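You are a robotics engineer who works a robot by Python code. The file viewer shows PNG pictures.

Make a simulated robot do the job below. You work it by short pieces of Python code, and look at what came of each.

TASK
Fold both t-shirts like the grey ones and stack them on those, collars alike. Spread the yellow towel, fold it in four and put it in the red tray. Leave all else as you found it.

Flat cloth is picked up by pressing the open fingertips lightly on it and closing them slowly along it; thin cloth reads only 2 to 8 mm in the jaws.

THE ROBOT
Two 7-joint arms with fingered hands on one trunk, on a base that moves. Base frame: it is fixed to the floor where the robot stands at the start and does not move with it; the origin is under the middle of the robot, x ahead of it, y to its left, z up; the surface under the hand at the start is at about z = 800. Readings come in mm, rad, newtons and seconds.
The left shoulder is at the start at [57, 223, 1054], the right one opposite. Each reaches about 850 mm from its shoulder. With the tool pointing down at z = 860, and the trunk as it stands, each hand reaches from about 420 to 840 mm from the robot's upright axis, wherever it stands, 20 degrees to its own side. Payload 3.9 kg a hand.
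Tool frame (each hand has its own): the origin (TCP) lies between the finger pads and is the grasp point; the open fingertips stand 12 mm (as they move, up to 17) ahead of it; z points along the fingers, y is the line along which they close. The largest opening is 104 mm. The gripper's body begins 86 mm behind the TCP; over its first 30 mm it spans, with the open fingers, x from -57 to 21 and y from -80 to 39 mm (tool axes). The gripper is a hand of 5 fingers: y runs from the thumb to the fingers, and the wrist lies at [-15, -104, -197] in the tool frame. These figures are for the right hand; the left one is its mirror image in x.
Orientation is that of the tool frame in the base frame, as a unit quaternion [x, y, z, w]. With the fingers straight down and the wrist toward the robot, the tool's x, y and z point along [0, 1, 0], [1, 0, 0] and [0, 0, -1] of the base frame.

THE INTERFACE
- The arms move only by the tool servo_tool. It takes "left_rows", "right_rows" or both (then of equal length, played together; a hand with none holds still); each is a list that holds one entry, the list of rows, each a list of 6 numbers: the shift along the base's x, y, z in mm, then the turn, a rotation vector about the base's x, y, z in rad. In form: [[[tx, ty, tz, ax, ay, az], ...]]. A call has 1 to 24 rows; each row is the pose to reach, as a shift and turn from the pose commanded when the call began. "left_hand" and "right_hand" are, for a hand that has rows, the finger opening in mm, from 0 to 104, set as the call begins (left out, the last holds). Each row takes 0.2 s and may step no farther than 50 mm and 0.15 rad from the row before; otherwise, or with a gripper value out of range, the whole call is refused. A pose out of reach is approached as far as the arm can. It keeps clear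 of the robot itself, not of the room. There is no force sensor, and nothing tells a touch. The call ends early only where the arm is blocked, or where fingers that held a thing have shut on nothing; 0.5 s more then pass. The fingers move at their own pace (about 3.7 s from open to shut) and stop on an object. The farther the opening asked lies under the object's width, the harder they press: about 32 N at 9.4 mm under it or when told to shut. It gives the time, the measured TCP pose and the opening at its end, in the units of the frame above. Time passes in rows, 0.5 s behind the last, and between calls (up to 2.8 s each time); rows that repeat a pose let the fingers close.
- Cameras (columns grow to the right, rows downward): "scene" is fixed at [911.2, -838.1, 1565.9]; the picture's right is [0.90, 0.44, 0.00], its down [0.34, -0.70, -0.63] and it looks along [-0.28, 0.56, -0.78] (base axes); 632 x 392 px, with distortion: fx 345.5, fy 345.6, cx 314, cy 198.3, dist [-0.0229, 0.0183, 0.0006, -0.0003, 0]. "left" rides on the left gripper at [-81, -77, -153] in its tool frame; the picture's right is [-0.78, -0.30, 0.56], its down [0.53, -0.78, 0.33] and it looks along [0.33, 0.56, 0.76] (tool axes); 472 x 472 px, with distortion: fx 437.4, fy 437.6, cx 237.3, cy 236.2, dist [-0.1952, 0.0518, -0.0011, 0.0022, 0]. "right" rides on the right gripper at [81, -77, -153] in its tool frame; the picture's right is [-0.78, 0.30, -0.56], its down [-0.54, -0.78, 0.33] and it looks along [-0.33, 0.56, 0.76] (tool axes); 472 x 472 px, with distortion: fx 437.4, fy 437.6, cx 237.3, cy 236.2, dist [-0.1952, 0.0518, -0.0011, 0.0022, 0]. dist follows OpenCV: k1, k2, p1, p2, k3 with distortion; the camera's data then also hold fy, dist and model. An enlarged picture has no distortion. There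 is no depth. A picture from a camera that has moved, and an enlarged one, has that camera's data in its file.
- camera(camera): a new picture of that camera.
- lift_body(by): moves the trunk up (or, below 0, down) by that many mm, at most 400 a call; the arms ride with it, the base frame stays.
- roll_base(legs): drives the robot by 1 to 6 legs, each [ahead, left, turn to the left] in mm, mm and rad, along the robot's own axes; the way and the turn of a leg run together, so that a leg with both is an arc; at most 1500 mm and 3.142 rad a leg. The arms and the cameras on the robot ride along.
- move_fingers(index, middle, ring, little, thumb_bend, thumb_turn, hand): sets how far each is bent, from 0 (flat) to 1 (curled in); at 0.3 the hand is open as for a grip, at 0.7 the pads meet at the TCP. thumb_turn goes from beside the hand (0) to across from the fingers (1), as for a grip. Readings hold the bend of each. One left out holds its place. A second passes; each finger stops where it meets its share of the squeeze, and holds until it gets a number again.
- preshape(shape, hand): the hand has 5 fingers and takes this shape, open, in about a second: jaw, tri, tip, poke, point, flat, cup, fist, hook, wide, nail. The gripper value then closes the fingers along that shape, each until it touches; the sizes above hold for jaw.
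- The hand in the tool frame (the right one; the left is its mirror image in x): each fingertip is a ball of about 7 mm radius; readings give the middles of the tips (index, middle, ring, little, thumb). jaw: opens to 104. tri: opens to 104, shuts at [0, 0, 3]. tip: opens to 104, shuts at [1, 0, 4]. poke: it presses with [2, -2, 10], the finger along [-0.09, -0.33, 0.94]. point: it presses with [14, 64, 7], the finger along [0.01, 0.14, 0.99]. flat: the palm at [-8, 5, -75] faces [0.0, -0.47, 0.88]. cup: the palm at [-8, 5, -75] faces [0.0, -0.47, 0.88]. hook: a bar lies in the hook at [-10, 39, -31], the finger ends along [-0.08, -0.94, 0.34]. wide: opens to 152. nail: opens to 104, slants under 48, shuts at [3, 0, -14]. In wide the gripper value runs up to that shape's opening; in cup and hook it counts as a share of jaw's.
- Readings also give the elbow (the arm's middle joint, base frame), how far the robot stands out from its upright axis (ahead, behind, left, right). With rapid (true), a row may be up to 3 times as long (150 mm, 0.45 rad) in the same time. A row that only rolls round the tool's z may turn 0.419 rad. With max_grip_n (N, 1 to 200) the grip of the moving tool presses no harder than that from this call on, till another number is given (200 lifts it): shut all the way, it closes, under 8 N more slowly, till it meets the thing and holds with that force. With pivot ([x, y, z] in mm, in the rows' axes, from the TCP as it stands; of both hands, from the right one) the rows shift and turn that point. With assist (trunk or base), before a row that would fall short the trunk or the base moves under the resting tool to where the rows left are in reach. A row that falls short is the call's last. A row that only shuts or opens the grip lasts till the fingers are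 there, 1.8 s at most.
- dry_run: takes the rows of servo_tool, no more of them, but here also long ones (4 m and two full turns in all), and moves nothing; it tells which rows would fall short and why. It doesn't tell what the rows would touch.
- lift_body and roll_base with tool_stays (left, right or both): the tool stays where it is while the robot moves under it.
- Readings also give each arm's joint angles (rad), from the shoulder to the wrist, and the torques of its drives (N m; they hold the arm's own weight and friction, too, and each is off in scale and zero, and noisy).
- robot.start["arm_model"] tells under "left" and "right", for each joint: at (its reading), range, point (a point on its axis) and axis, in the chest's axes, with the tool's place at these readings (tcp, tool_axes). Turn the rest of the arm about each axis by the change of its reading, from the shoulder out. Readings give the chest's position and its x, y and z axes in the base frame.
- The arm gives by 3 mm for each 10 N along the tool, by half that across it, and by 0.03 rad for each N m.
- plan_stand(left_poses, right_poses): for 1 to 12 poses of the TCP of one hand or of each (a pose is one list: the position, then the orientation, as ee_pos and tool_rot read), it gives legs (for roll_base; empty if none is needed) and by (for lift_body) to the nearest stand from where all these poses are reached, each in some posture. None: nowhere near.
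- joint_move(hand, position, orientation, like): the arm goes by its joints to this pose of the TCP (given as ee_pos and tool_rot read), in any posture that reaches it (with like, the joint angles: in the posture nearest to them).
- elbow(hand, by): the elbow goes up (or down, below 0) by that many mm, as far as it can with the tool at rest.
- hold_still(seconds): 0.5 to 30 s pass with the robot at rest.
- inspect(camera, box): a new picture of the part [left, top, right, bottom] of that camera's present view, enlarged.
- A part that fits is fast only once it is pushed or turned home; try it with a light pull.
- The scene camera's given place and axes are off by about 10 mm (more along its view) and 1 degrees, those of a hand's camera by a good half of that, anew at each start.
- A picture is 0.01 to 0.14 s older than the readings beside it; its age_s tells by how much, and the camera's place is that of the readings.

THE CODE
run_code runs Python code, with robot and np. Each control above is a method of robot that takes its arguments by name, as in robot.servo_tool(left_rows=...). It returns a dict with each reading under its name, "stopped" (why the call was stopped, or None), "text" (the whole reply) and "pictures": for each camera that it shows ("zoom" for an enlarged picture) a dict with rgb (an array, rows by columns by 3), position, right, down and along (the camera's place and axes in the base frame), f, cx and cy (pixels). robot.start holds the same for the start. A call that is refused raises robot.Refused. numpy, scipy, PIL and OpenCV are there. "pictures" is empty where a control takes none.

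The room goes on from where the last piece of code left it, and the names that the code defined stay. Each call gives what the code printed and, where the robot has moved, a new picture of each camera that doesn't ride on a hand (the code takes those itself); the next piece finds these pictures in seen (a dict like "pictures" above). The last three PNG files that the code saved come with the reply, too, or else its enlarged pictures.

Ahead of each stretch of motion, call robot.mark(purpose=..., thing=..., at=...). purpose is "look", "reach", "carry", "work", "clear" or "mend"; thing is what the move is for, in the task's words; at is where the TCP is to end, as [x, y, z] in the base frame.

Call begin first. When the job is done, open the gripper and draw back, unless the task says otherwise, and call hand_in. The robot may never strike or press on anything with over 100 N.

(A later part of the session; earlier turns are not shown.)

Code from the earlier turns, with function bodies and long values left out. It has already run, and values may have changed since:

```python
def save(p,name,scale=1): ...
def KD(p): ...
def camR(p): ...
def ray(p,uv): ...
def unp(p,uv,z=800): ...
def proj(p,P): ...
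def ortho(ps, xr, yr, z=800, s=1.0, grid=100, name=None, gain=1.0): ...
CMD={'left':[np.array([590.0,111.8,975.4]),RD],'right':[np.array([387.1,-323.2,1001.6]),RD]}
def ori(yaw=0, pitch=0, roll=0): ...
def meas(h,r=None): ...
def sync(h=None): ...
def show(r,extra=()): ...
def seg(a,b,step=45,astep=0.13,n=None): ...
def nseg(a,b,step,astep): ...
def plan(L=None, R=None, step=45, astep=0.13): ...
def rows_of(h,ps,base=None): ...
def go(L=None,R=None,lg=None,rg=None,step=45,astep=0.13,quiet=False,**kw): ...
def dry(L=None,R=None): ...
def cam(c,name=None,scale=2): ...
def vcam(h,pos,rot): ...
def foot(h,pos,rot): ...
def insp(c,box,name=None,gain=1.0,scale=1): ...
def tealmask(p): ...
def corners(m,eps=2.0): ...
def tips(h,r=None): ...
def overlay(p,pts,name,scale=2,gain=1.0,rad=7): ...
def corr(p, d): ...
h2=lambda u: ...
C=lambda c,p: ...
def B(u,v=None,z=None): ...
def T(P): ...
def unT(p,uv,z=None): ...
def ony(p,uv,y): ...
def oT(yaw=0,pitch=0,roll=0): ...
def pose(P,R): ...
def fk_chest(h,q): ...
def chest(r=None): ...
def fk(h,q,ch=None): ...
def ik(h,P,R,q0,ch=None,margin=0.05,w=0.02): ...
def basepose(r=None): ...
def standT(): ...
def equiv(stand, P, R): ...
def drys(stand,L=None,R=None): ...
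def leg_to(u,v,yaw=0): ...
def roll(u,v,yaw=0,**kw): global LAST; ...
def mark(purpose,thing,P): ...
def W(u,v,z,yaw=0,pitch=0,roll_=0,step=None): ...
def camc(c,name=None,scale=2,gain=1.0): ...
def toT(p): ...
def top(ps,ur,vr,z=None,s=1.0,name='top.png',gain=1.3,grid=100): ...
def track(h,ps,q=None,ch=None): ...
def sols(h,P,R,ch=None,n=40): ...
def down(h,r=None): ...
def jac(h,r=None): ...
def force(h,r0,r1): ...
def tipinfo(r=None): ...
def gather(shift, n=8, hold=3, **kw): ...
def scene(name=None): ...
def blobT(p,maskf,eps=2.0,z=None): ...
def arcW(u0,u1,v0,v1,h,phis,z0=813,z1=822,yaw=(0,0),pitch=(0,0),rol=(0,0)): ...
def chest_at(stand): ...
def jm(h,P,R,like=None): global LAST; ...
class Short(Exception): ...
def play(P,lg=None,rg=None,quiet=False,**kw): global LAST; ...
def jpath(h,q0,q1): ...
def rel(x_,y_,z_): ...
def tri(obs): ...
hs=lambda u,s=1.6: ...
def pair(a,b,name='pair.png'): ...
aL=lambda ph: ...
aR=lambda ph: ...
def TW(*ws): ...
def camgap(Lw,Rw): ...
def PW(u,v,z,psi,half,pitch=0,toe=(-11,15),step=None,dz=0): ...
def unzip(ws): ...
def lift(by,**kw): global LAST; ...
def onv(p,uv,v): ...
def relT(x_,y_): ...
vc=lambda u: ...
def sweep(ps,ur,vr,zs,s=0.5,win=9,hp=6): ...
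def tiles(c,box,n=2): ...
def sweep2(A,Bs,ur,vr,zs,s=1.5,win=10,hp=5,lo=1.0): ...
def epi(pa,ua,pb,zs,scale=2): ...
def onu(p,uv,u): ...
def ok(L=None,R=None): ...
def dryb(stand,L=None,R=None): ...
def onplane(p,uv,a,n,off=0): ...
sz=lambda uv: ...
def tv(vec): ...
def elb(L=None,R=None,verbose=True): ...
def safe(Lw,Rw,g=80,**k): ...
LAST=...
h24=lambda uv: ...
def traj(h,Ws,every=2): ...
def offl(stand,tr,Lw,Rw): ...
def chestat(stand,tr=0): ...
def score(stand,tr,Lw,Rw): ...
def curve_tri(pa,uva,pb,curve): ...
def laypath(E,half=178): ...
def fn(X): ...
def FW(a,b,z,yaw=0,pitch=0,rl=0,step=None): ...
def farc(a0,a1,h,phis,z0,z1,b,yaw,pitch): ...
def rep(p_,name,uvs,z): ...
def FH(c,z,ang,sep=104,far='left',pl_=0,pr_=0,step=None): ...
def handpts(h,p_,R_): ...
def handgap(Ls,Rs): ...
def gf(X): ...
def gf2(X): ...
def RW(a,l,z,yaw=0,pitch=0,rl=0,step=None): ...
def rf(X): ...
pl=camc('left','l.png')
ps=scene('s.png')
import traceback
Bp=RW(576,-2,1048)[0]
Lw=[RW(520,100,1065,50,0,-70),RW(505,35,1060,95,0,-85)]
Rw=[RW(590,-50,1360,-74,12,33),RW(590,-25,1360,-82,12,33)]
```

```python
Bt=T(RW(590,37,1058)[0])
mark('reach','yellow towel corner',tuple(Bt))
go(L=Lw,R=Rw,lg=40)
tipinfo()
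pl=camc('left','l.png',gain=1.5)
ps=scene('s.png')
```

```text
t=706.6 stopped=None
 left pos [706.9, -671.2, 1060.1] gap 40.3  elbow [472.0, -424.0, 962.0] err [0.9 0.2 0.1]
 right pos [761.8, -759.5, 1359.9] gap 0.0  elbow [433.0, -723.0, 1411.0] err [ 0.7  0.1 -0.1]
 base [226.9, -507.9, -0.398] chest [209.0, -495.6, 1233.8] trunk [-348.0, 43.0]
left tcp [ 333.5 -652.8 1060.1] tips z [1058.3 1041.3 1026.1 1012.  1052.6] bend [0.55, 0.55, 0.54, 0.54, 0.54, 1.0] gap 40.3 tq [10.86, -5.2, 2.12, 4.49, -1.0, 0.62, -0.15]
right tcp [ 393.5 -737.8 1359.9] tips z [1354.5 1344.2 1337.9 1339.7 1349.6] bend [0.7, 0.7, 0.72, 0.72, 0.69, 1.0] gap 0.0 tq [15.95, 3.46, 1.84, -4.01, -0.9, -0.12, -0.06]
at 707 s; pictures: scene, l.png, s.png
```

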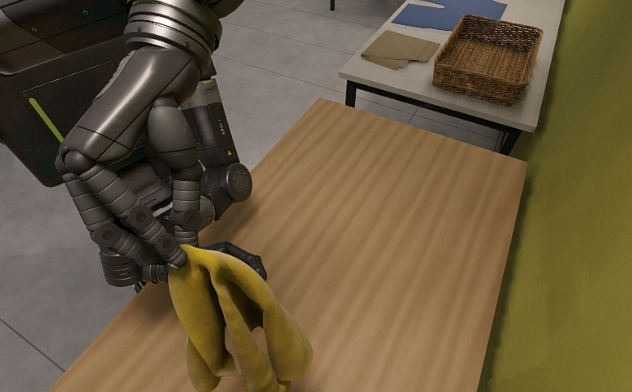

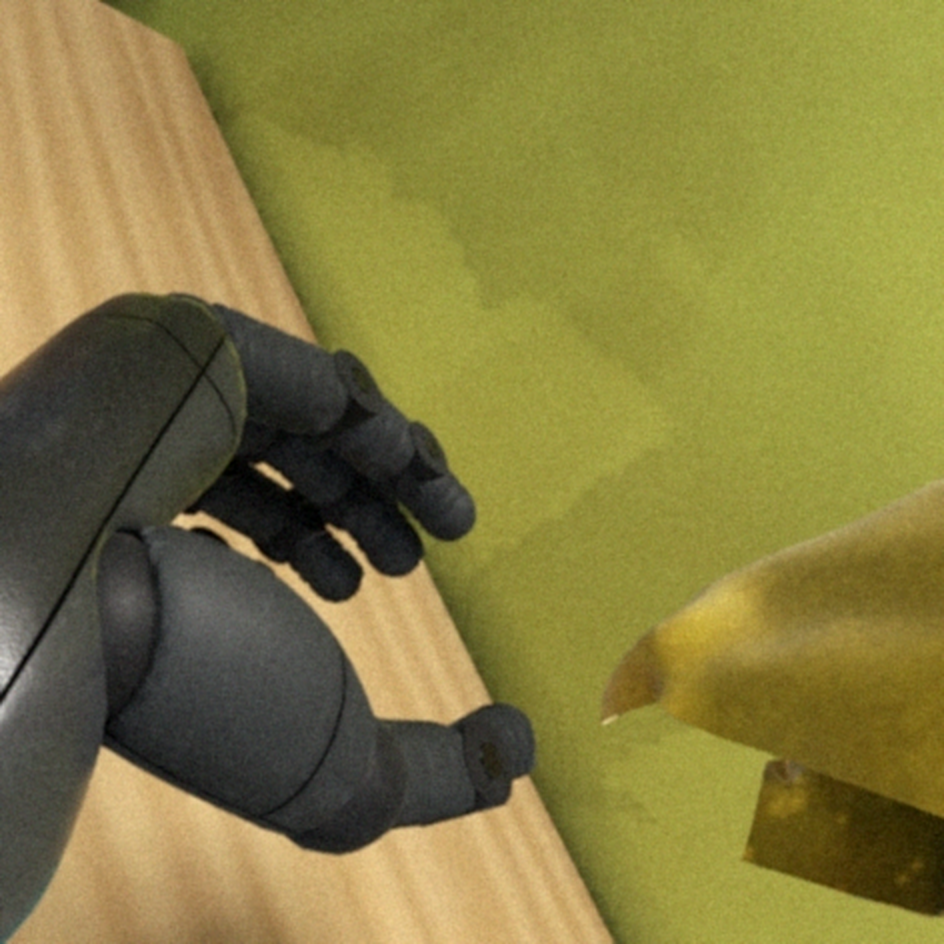

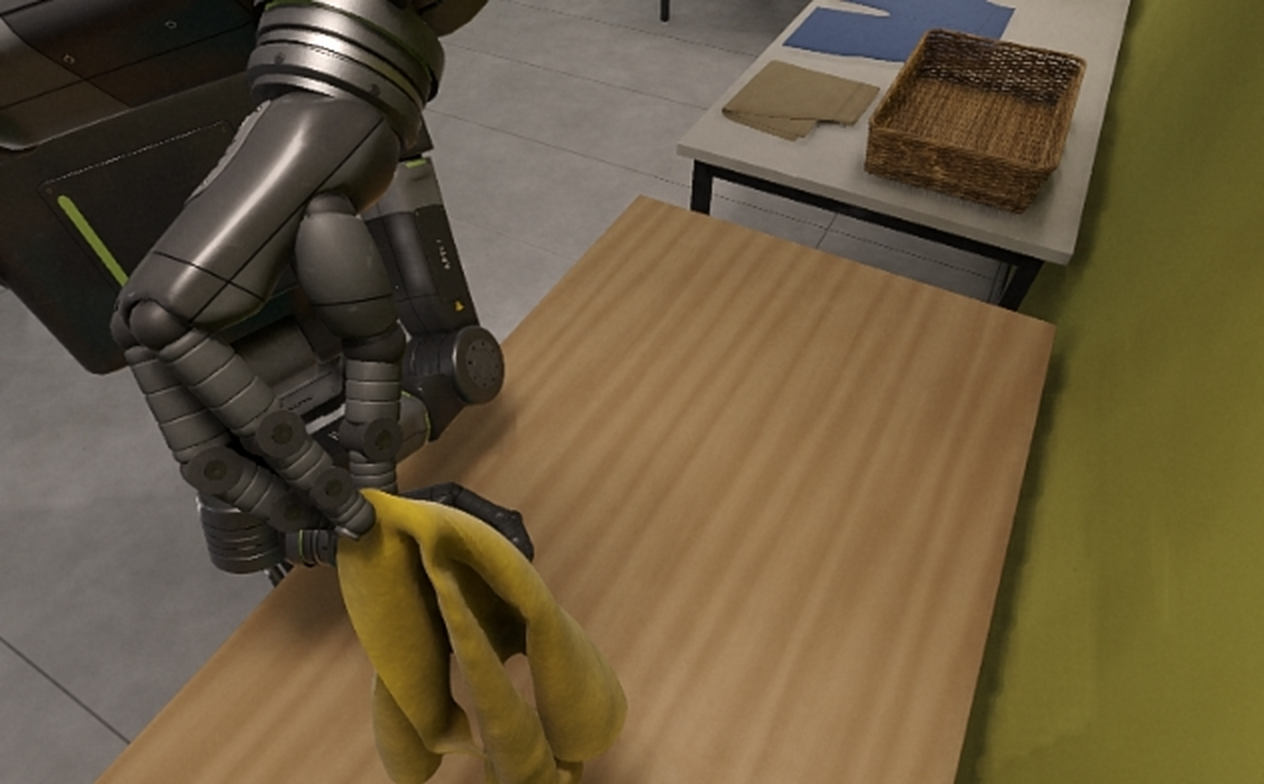

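```python
zl=C('left',insp('left',[262,230,472,440],'zl.png',1.6,2))
for nm,p in {'tongue':(588,35,1048),'BAside':(566,26,1076),'BCside':(617,54,1076),'tcp':(590,37,1058)}.items():
    print(nm,2*proj(pl,RW(*p)[0]),2*proj(zl,RW(*p)[0]))
print('cam',rf(T(pl['position'])))
for nm,uv in {'tip':(604,722),'tongue':(612,675),'hem':(662,702),'hem2':(775,752),'top':(730,578)}.items():
    print(nm,[np.round(rf(unT(pl,h2(uv),z)).ravel(),0) for z in (1040,1048,1060,1076,1090)])
```

```text
tongue [[615.2  713.37]] [[189.37 522.01]]
BAside [[668.34 682.33]] [[298.47 458.54]]
BCside [[716.6  631.84]] [[397.12 355.57]]
tcp [[644.49 692.54]] [[249.18 479.22]]
cam [ 372.1  -55.7 1157. ]
tip [array([ 595.,   37., 1040.]), array([ 580.,   31., 1048.]), array([ 557.,   22., 1060.]), array([ 526.,    9., 1076.]), array([ 500.,   -2., 1090.])]
tongue [array([ 611.,   57., 1040.]), array([ 594.,   49., 1048.]), array([ 570.,   38., 1060.]), array([ 537.,   22., 1076.]), array([ 509.,    9., 1090.])]
hem [array([ 640.,   52., 1040.]), array([ 622.,   45., 1048.]), array([ 594.,   34., 1060.]), array([ 558.,   19., 1076.]), array([ 526.,    6., 1090.])]
hem2 [array([ 732.,   45., 1040.]), array([ 708.,   38., 1048.]), array([ 671.,   28., 1060.]), array([ 621.,   14., 1076.]), array([ 578.,    2., 1090.])]
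top [array([ 783.,  151., 1040.]), array([ 754.,  137., 1048.]), array([ 712.,  116., 1060.]), array([ 656.,   87., 1076.]), array([ 607.,   63., 1090.])]
at 708 s; pictures: zl.png
```

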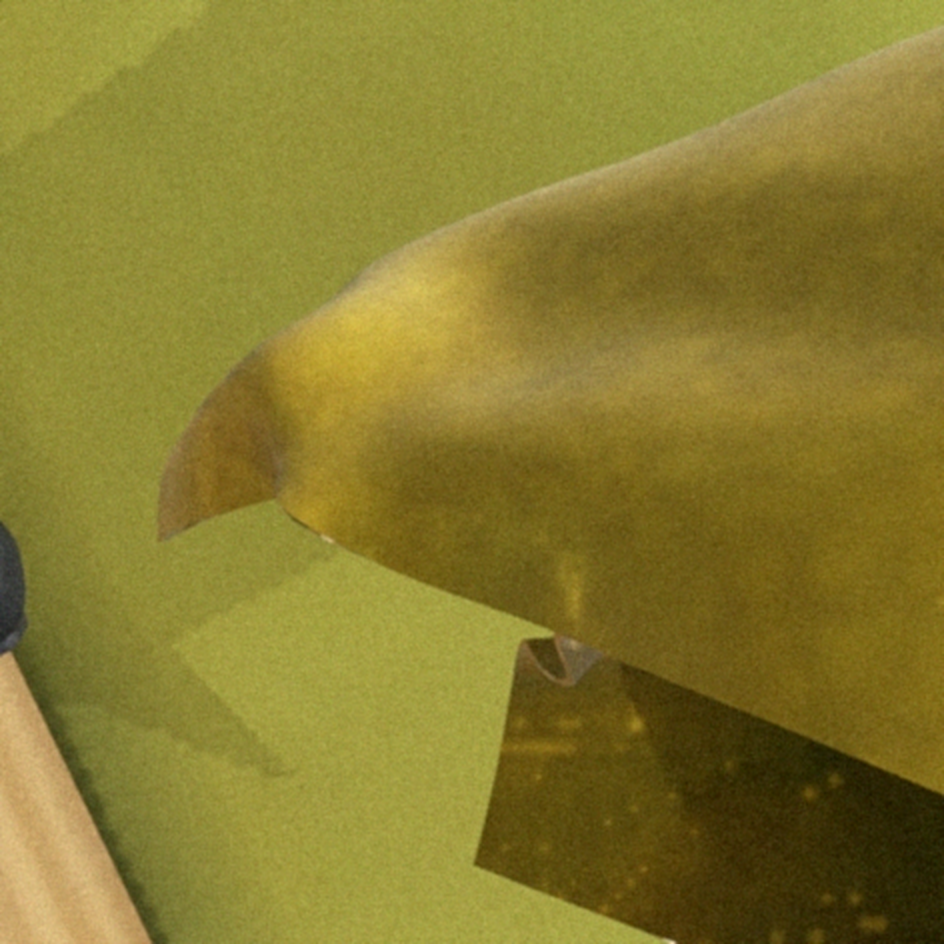

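```python
Lw=[RW(589,39,1060,95,0,-85,step=30)]
print(safe(Lw,[tuple(CMD['right'])]))
go(L=Lw,step=30)
pl=camc('left','l0.png',gain=1.5)
```

```text
True
t=709.3 stopped=None
 left pos [785.3, -699.7, 1060.0] gap 40.3  elbow [543.0, -439.0, 1022.0] err [0.3 0.6 0. ]
 right pos [761.5, -759.4, 1360.3] gap 0.0  elbow [433.0, -724.0, 1412.0] err [0.4 0.2 0.3]
 base [226.9, -507.9, -0.398] chest [209.3, -495.7, 1234.6] trunk [-348.0, 43.0]
at 710 s; pictures: scene, l0.png
```

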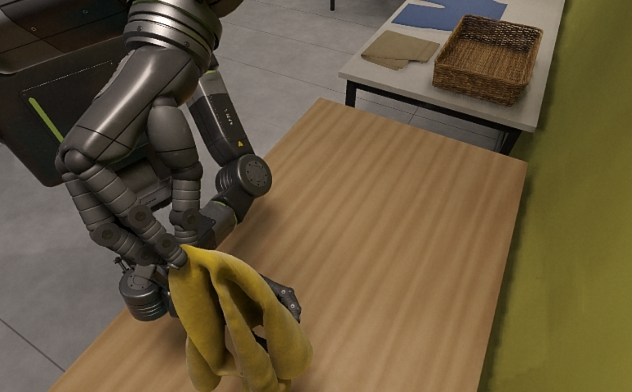

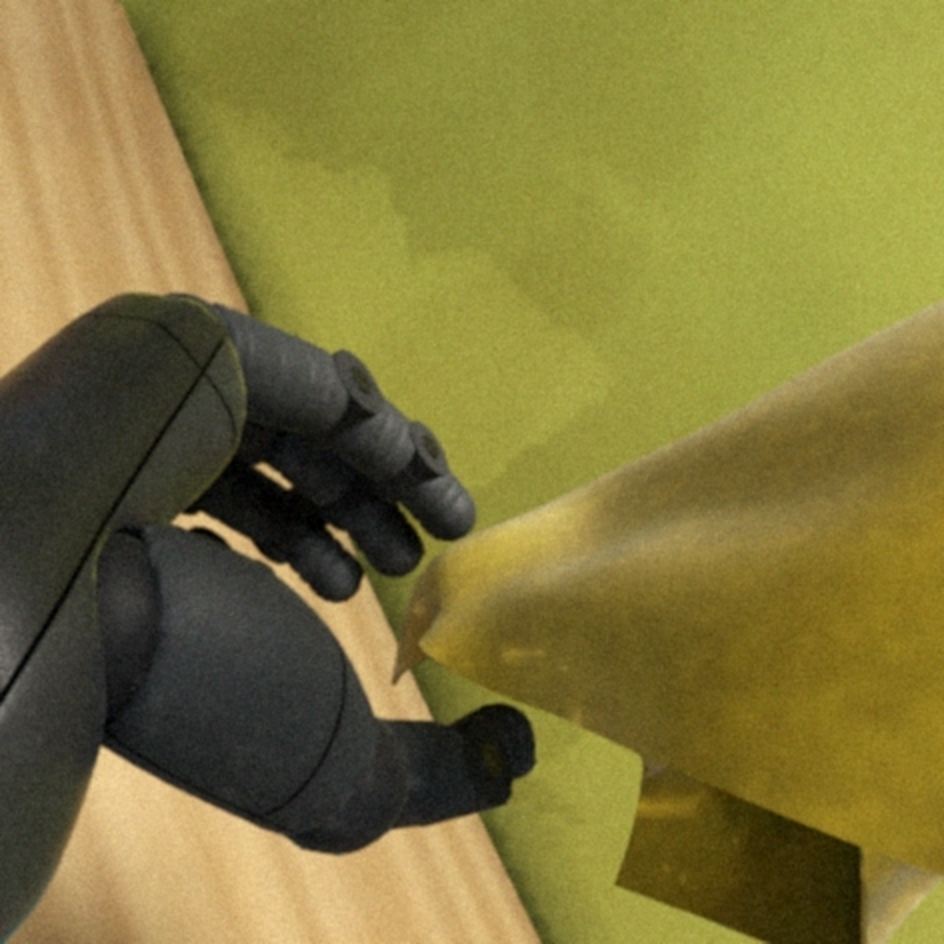

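```python
for nm,a,b in [('tip',(159,541),(393,684)),('hem',(279,499),(421,643)),('tongue',(196,412),(409,606))]:
    r=tri([(zl,h2(a)),(pl,h2(b))]); print(nm,r, rf(np.array(r[0])) if isinstance(r,tuple) else rf(r))
print(2*proj(pl,CMD['left'][0]))
```

```text
tip (array([ 406.7, -681.4, 1044.2]), [0.4, 0.4]) [ 584.3   32.9 1044.2]
hem (array([ 377.6, -685.3, 1074.9]), [0.2, 0.2]) [ 558.1   19.6 1074.9]
tongue (array([ 403.2, -669.8, 1059.4]), [1.0, 1.0]) [ 577.1   42.7 1059.4]
[[454.   627.95]]
at 710 s; pictures: none, as the robot has not moved
```

```python
w=RW(582,39,1063,95,0,-85)
play({'left':[tuple(w[:2])]*9},0,None) if False else None
P=plan(L=[w]); print(type(P), {k:len(v) for k,v in P.items()} if isinstance(P,dict) else [None if x is None else len(x) for x in P])
```

```text
<class 'dict'> {'left': 1}
at 710 s; pictures: none, as the robot has not moved
```

```python
P={'left':P['left']*9}
play(P,0,None)
tipinfo()
pl=camc('left','l0.png',gain=1.5)
```

```text
t=712.3 stopped=None
 left pos [779.4, -697.9, 1062.9] gap 0.0  elbow [547.0, -436.0, 1024.0] err [ 0.8 -0.4 -0.1]
 right pos [761.9, -759.6, 1360.0] gap 0.0  elbow [433.0, -724.0, 1412.0] err [0.8 0.  0. ]
 base [226.9, -507.9, -0.398] chest [209.5, -495.8, 1234.6] trunk [-348.0, 43.0]
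left tcp [ 407.4 -675.2 1062.9] tips z [1062.4 1045.3 1028.1 1013.1 1054.9] bend [0.7, 0.71, 0.72, 0.72, 0.7, 1.0] gap 0.0 tq [15.14, -3.58, 3.6, 3.62, -1.14, 0.28, -0.09]
right tcp [ 393.6 -737.9 1360. ] tips z [1354.6 1344.3 1338.  1339.8 1349.7] bend [0.7, 0.7, 0.72, 0.72, 0.69, 1.0] gap 0.0 tq [16.14, 3.55, 2.0, -3.94, -0.89, -0.13, -0.04]
at 712 s; pictures: scene, l0.png
```

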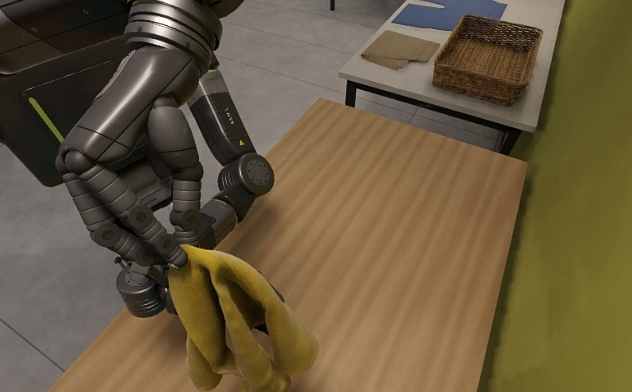

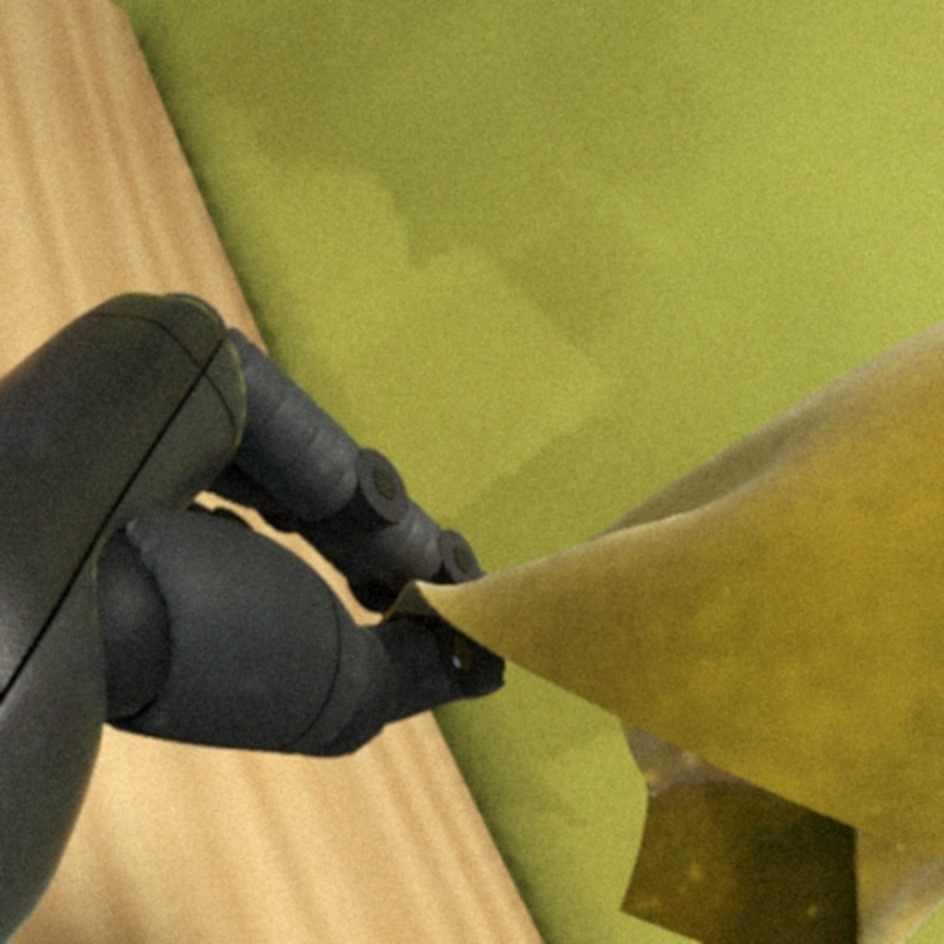

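```python
Lw=[RW(575,110,1115,72,0,-72),RW(570,150,1235,38,8,-42),RW(565,110,1345,10,12,-12)]
Rw=[RW(590,-55,1335,-70,12,33),RW(590,-85,1255,-45,12,40),RW(585,-70,1150,-20,10,50)]
print([round(np.linalg.norm(a[0]-b[0])) for a,b in zip(Lw,Rw)])
print(safe(Lw,Rw), camgap(Lw,Rw))
print(score((-155.2,-517.9,-19.45),170,Lw,Rw))
```

```text
[275, 237, 266]
True [277, 146, 230]
(np.float64(0.05), 1034)
at 714 s; pictures: scene
```

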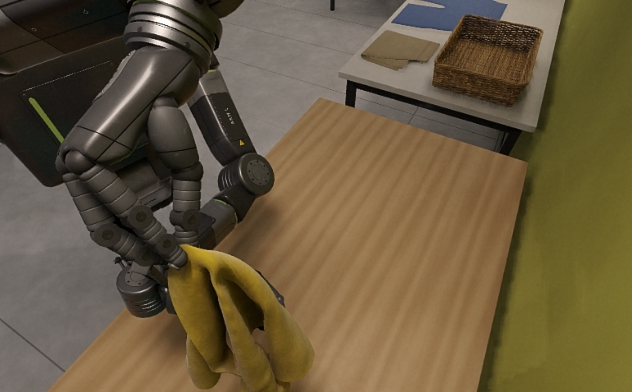

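```python
mark('work','yellow towel',tuple(T(Lw[-1][0])))
go(L=Lw,R=Rw)
tipinfo()
pr=camc('right','r.png',gain=1.3)
pl=camc('left','l.png',gain=1.4)
ps=scene('s.png')
```

```text
t=718.9 stopped=None
 left pos [790.3, -626.4, 1345.0] gap 0.0  elbow [654.0, -341.0, 1286.0] err [-0.1 -0.9  0. ]
 right pos [738.9, -799.8, 1149.5] gap 0.0  elbow [306.0, -1002.0, 1294.0] err [-0.2 -0.6 -0.5]
 base [226.9, -507.9, -0.398] chest [209.4, -496.6, 1233.4] trunk [-348.0, 43.0]
left tcp [ 414.1 -603.2 1345. ] tips z [1336.2 1331.7 1331.5 1340.9 1333.2] bend [0.7, 0.71, 0.72, 0.72, 0.7, 1.0] gap 0.0 tq [16.6, -0.17, 5.22, 0.4, -0.71, 0.77, -0.05]
right tcp [ 373.  -779.3 1149.5] tips z [1146.3 1132.4 1121.2 1117.  1139.7] bend [0.7, 0.7, 0.72, 0.72, 0.7, 1.0] gap 0.0 tq [14.6, -2.04, 6.79, -1.87, -0.78, -0.02, -0.06]
at 720 s; pictures: scene, r.png, l.png, s.png
```

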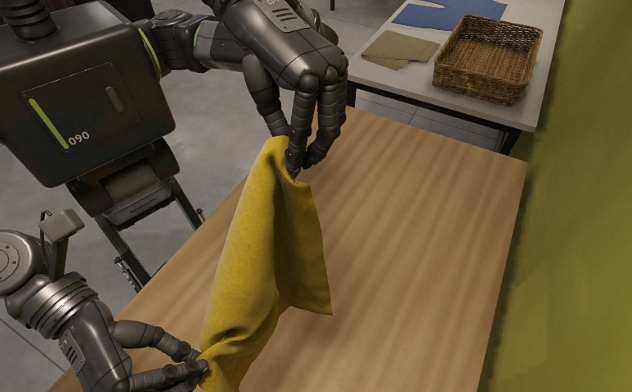

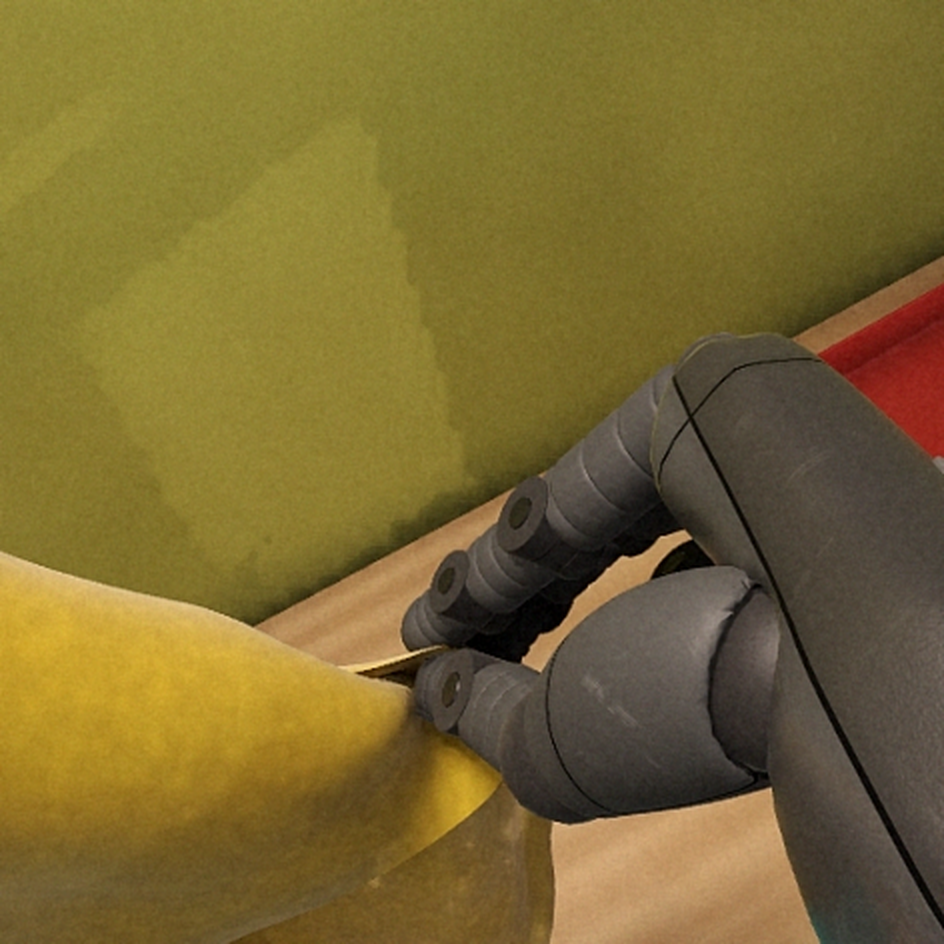

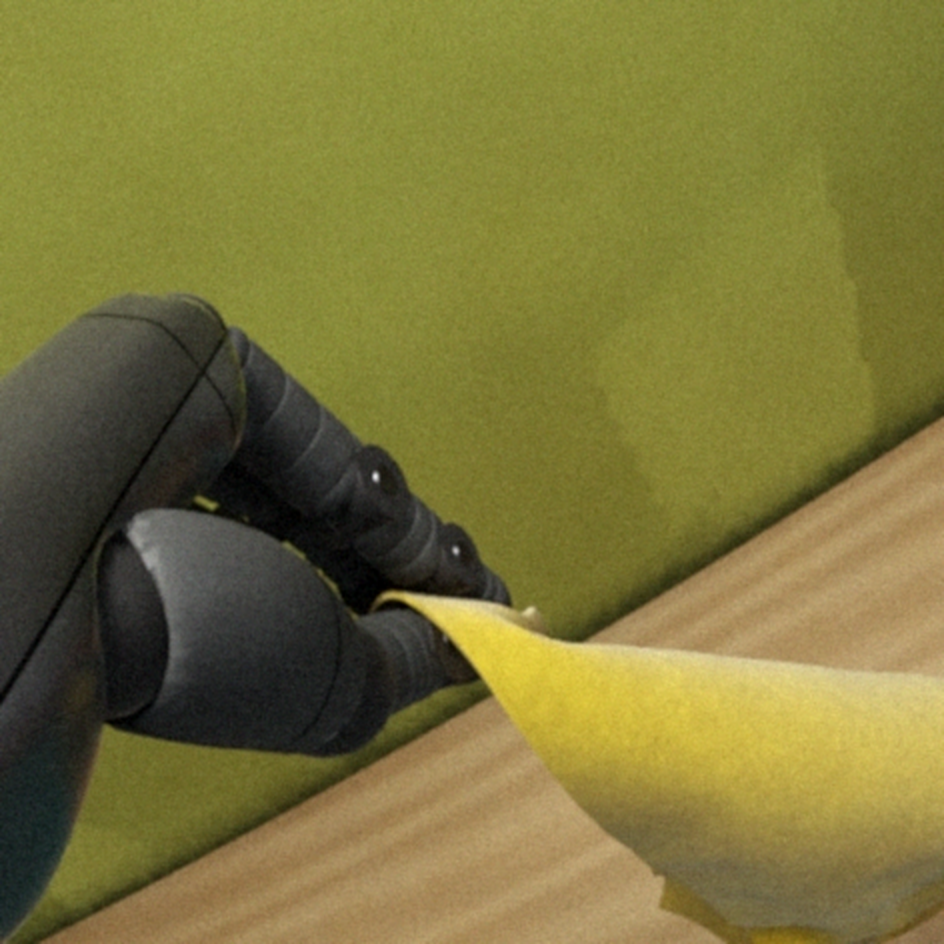

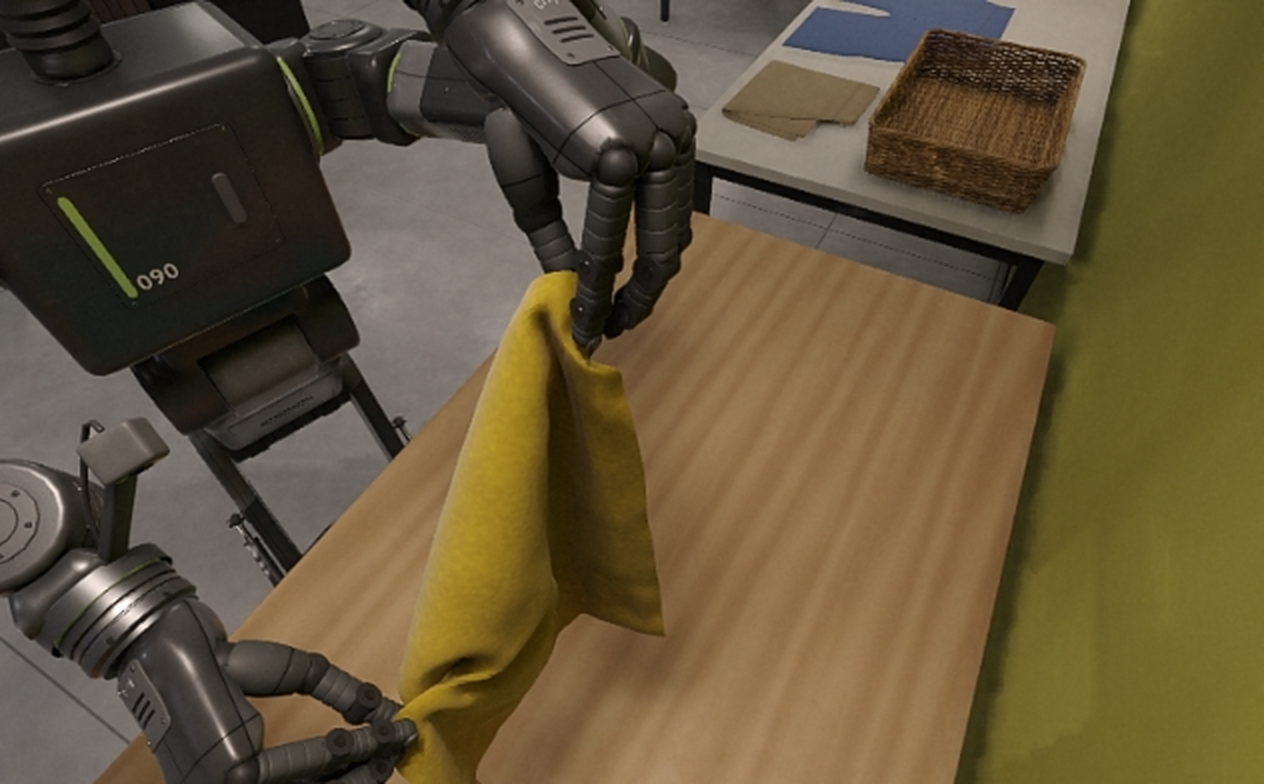

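```python
Rw=[RW(575,-120,1135,-14,8,55),RW(545,-110,1085,0,5,62)]
print(safe([tuple(CMD['left'])]*2,Rw))
mark('reach','yellow towel second corner',tuple(T(RW(545,60,1070)[0])))
play({'right':[tuple(CMD['right'])]*4},None,40)
go(R=Rw)
pr=camc('right','r.png',gain=1.3)
pl=camc('left','l.png',gain=1.4)
ps=scene('s.png')
```

```text
True
t=724.6 stopped=None
 left pos [790.4, -626.5, 1345.0] gap 0.0  elbow [654.0, -341.0, 1286.0] err [-0. -1.  0.]
 right pos [739.9, -798.8, 1150.4] gap 38.5  elbow [308.0, -1001.0, 1295.0] err [0.8 0.4 0.4]
 base [226.9, -507.9, -0.398] chest [209.5, -496.6, 1233.4] trunk [-348.0, 43.0]
t=726.5 stopped=None
 left pos [790.1, -627.1, 1344.8] gap 0.0  elbow [653.0, -338.0, 1288.0] err [-0.3 -1.6 -0.2]
 right pos [686.6, -820.4, 1084.8] gap 38.5  elbow [237.0, -1034.0, 1254.0] err [-0.1  0.2 -0.2]
 base [226.9, -507.9, -0.398] chest [209.2, -496.9, 1232.6] trunk [-348.0, 43.0]
at 728 s; pictures: scene, r.png, l.png, s.png
```

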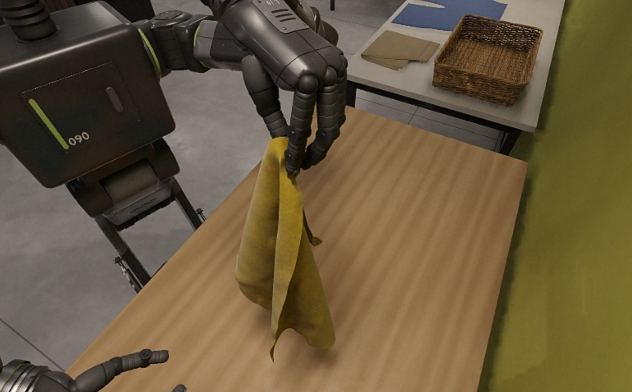

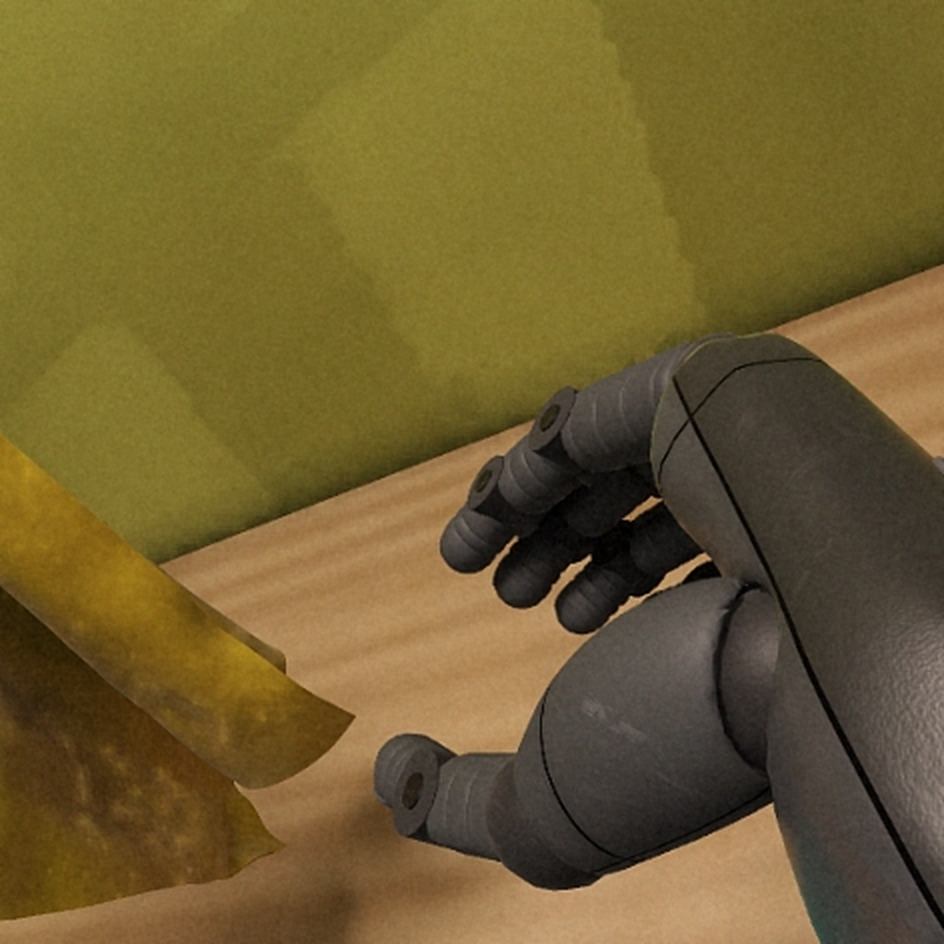

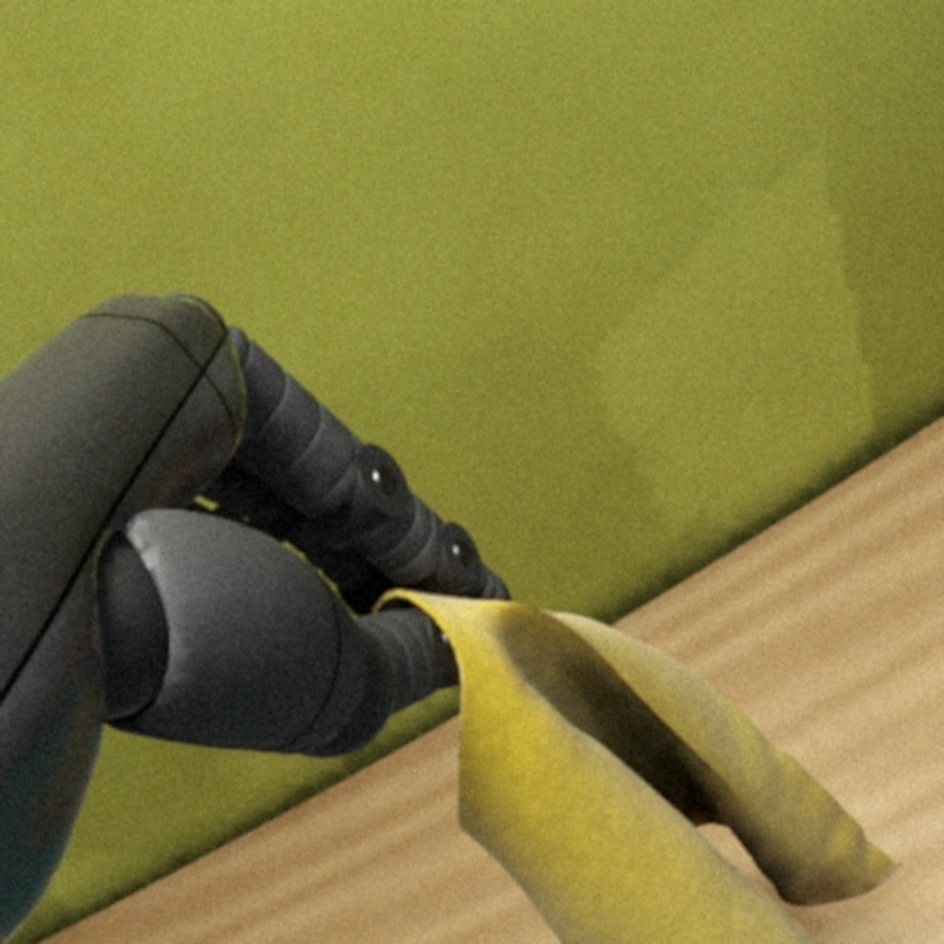

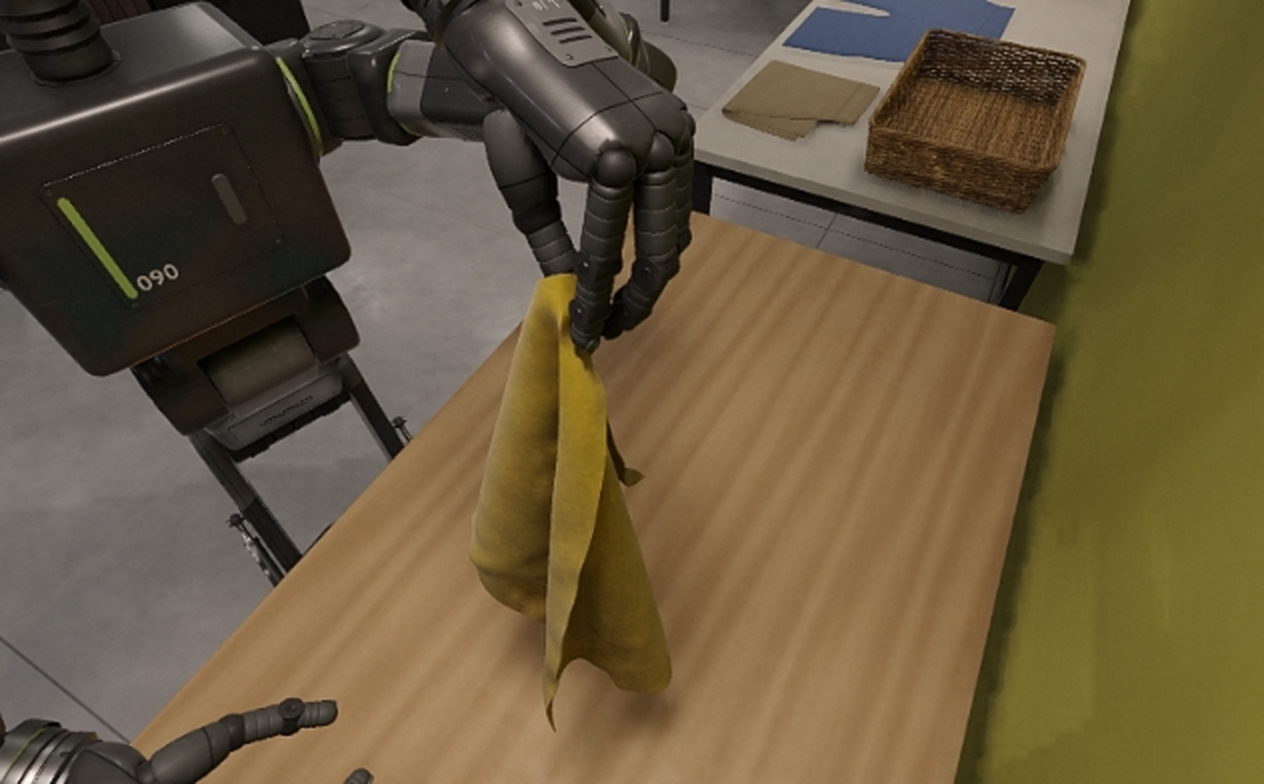

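```python
zs=C('scene',insp('scene',[200,120,400,380],'zs.png',1.3,2))
zs2=C('scene',insp('scene',[280,195,350,260],'zs2.png',1.6,2))
for nm,obs in {'A?':[(ps,h2((643,477))),(pl,h2((460,825)))],'C':[(ps,h2((553,729))),(pr,h2((354,716))),(pl,h2((897,865)))],'D':[(ps,h2((500,600))),(pr,h2((284,846)))]}.items():
    r=tri(obs); print(nm,r,rf(r[0]))
for z in (1040,1060,1080,1100): print(z,rf(unT(ps,h2((643,477)),z)), 2*proj(pl,B(*unT(ps,h2((643,477)),z).ravel())), 2*proj(pr,B(*unT(ps,h2((643,477)),z).ravel())))
```

```text
A? (array([ 435.3, -564.1, 1203.3]), [21.4, 21.4]) [ 572.2  153.1 1203.3]
C (array([ 412.2, -694.7,  951.9]), [7.3, 0.9, 7.3]) [593.9  22.2 951.9]
D (array([ 332.6, -664.9,  993. ]), [25.6, 25.6]) [508.9  23.8 993. ]
1040 [ 499.7  202.2 1040. ] [[ 564.69 1071.41]] [[-133.82  777.08]]
1060 [ 509.3  193.3 1060. ] [[ 566.22 1046.79]] [[-149.87  737.52]]
1080 [ 518.8  184.4 1080. ] [[ 567.84 1020.17]] [[-166.44  695.01]]
1100 [ 528.4  175.5 1100. ] [[569.57 991.3 ]] [[-183.49  649.34]]
at 731 s; pictures: zs.png, zs2.png
```

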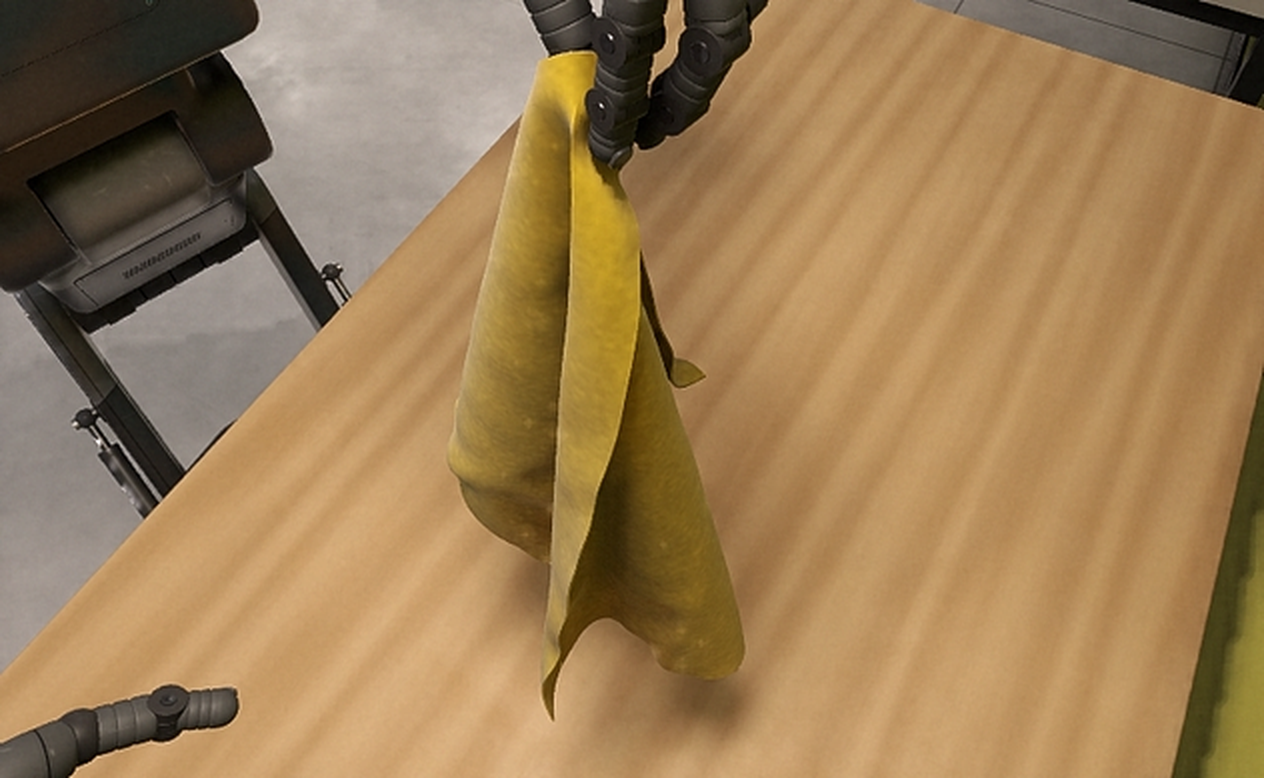

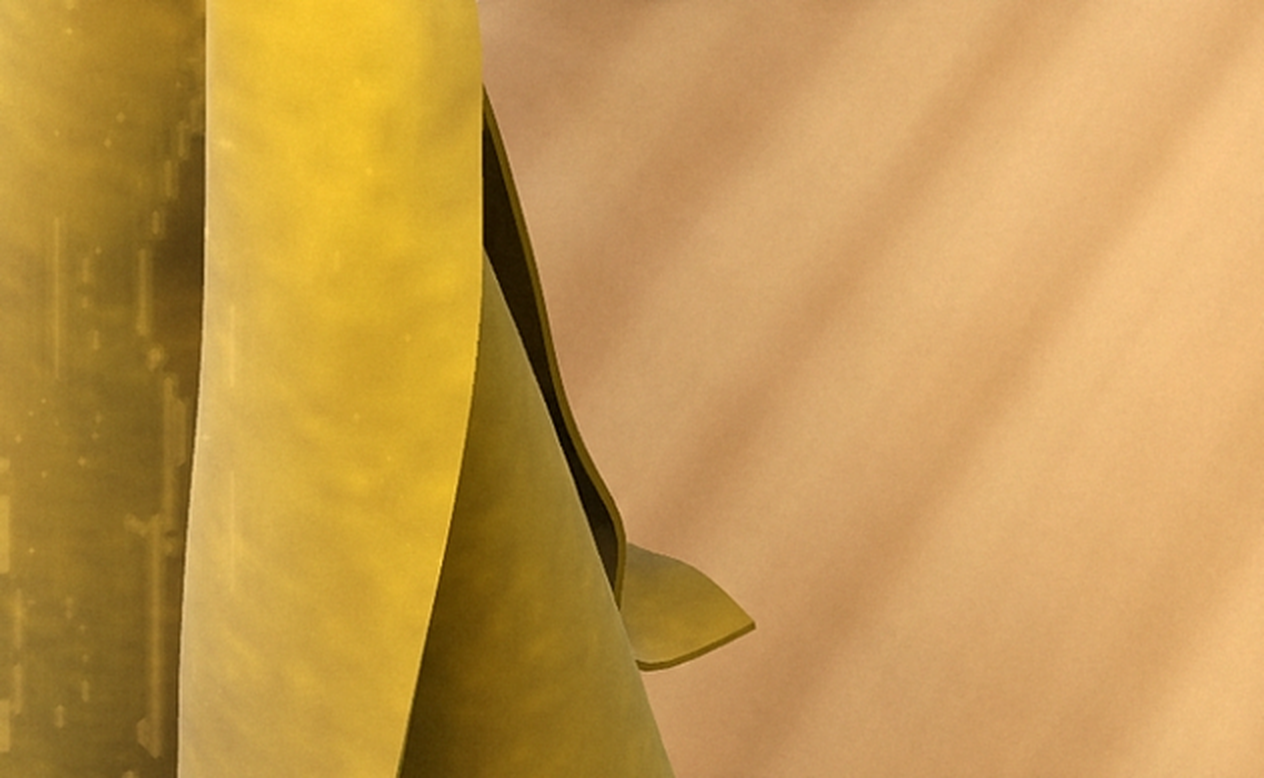

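```python
st=(-155.2,-517.9,-19.45)
print([ (np.round(j['range'],2)) for j in robot.start['arm_model']['left']['joints']] if 'joints' in robot.start['arm_model']['left'] else robot.start['arm_model']['left'].keys())
print(LAST.keys())
cur=tuple(CMD['left'])
import itertools,time
t0=time.time()
for pos in [(565,110,1345),(560,150,1300)]:
  for yaw in (30,60,90,110):
    row=[]
    for pitch,rl in [(12,0),(0,20),(0,40),(-25,0),(-25,25),(-50,0),(-50,25),(-70,0),(30,30),(60,0),(60,30)]:
        Ws=[RW(*pos,10+(yaw-10)*k,12+(pitch-12)*k,-12+(rl+12)*k) for k in (0.33,0.66,1)]
        try:
            s=score(st,170,Ws,[tuple(CMD['right'])]*3)
        except Exception as e: s=(str(e),0)
        row.append(f"({pitch},{rl}):{s[0]}")
    print(pos,yaw,' '.join(row))
print(time.time()-t0)
```

```text
dict_keys(['at', 'range', 'point', 'axis', 'slides', 'tcp', 'tool_axes'])
dict_keys(['stopped', 'text', 'time', 'left_ee_pos', 'left_tool_rot', 'left_finger_gap', 'left_shape', 'left_bend', 'left_fingertips', 'left_joint angles', 'left_joint torques', 'left_elbow', 'right_ee_pos', 'right_tool_rot', 'right_finger_gap', 'right_shape', 'right_bend', 'right_fingertips', 'right_joint angles', 'right_joint torques', 'right_elbow', "right joints allow a turn about the tool's z of", 'trunk travel left (down, up)', 'robot x, y, heading', 'stands out', 'chest position', 'chest axes', 'pictures'])
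(565, 110, 1345) 30 (12,0):0.05 (0,20):0.05 (0,40):-1 (-25,0):-1 (-25,25):-1 (-50,0):-1 (-50,25):-1 (-70,0):-1 (30,30):0.05 (60,0):0.06 (60,30):0.07
(565, 110, 1345) 60 (12,0):0.05 (0,20):-1 (0,40):-1 (-25,0):-1 (-25,25):-1 (-50,0):-1 (-50,25):-1 (-70,0):-1 (30,30):0.05 (60,0):0.05 (60,30):0.05
(565, 110, 1345) 90 (12,0):-1 (0,20):-1 (0,40):-1 (-25,0):-1 (-25,25):-1 (-50,0):0.05 (-50,25):-1 (-70,0):-1 (30,30):-1 (60,0):-1 (60,30):-1
(565, 110, 1345) 110 (12,0):-1 (0,20):-1 (0,40):-1 (-25,0):-1 (-25,25):-1 (-50,0):0.05 (-50,25):-1 (-70,0):0.05 (30,30):-1 (60,0):-1 (60,30):-1
(560, 150, 1300) 30 (12,0):0.05 (0,20):0.06 (0,40):0.05 (-25,0):0.05 (-25,25):-1 (-50,0):-1 (-50,25):-1 (-70,0):-1 (30,30):0.06 (60,0):0.07 (60,30):0.08
(560, 150, 1300) 60 (12,0):0.05 (0,20):-1 (0,40):-1 (-25,0):0.05 (-25,25):-1 (-50,0):-1 (-50,25):-1 (-70,0):-1 (30,30):0.05 (60,0):0.05 (60,30):0.05
(560, 150, 1300) 90 (12,0):-1 (0,20):-1 (0,40):-1 (-25,0):0.05 (-25,25):-1 (-50,0):0.05 (-50,25):-1 (-70,0):0.05 (30,30):-1 (60,0):-1 (60,30):-1
(560, 150, 1300) 110 (12,0):-1 (0,20):-1 (0,40):-1 (-25,0):0.05 (-25,25):-1 (-50,0):0.05 (-50,25):-1 (-70,0):0.05 (30,30):-1 (60,0):-1 (60,30):-1
2.180793046951294
at 731 s; pictures: none, as the robot has not moved
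```

```python
def camat(h,w):
    p=dict(pr if h=='right' else pl)
    R0=CMD[h][1]; R1=w[1]; D=R1*R0.inv()
    p['position']=w[0]+D.apply(np.array(p['position'])-CMD[h][0])
    for k in ('right','down','along'): p[k]=D.apply(np.array(p[k]))
    return p
Lw=[RW(562,125,1330,40,-10,-8),RW(560,140,1315,70,-32,-4),RW(560,140,1315,100,-55,0)]
for rw in [RW(545,-110,1085,0,5,62),RW(490,-60,1090,-20,0,65),RW(470,-40,1090,-10,0,75),RW(480,-50,1100,0,0,75)]:
    c=camat('right',rw)
    print([np.round(2*proj(c,RW(*p)[0]).ravel()).tolist() for p in [(560,60,1060),(480,140,1060),(500,80,1060),(630,120,1060),(560,140,1150)]])
Rw=[RW(525,-90,1090,0,3,66),RW(500,-70,1095,0,2,70),RW(480,-50,1100,0,0,75)]
print(safe(Lw,Rw),score(st,170,Lw,Rw))
```

```text
[[87.0, 647.0], [-134.0, 819.0], [-27.0, 792.0], [80.0, 510.0], [-202.0, 501.0]]
[[202.0, 614.0], [-9.0, 860.0], [122.0, 780.0], [132.0, 520.0], [-133.0, 530.0]]
[[344.0, 536.0], [145.0, 758.0], [260.0, 687.0], [294.0, 454.0], [44.0, 457.0]]
[[378.0, 531.0], [176.0, 720.0], [283.0, 673.0], [346.0, 427.0], [97.0, 427.0]]
True (np.float64(0.05), 1021)
at 734 s; pictures: scene
```

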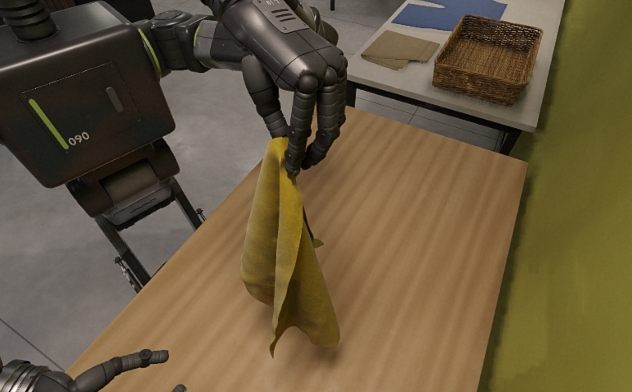

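```python
go(L=Lw,R=Rw)
pr=camc('right','r.png',gain=1.3)
pl=camc('left','l.png',gain=1.4)
ps=scene('s.png')
```

```text
t=738.4 stopped=None
 left pos [797.2, -597.1, 1314.3] gap 0.0  elbow [633.0, -294.0, 1363.0] err [-0.2 -1.2 -0.7]
 right pos [650.8, -739.5, 1100.0] gap 38.5  elbow [221.0, -1033.0, 1179.0] err [0.8 0.6 0. ]
 base [226.9, -507.9, -0.398] chest [209.3, -495.8, 1234.4] trunk [-348.0, 43.0]
at 740 s; pictures: scene, r.png, l.png, s.png
```

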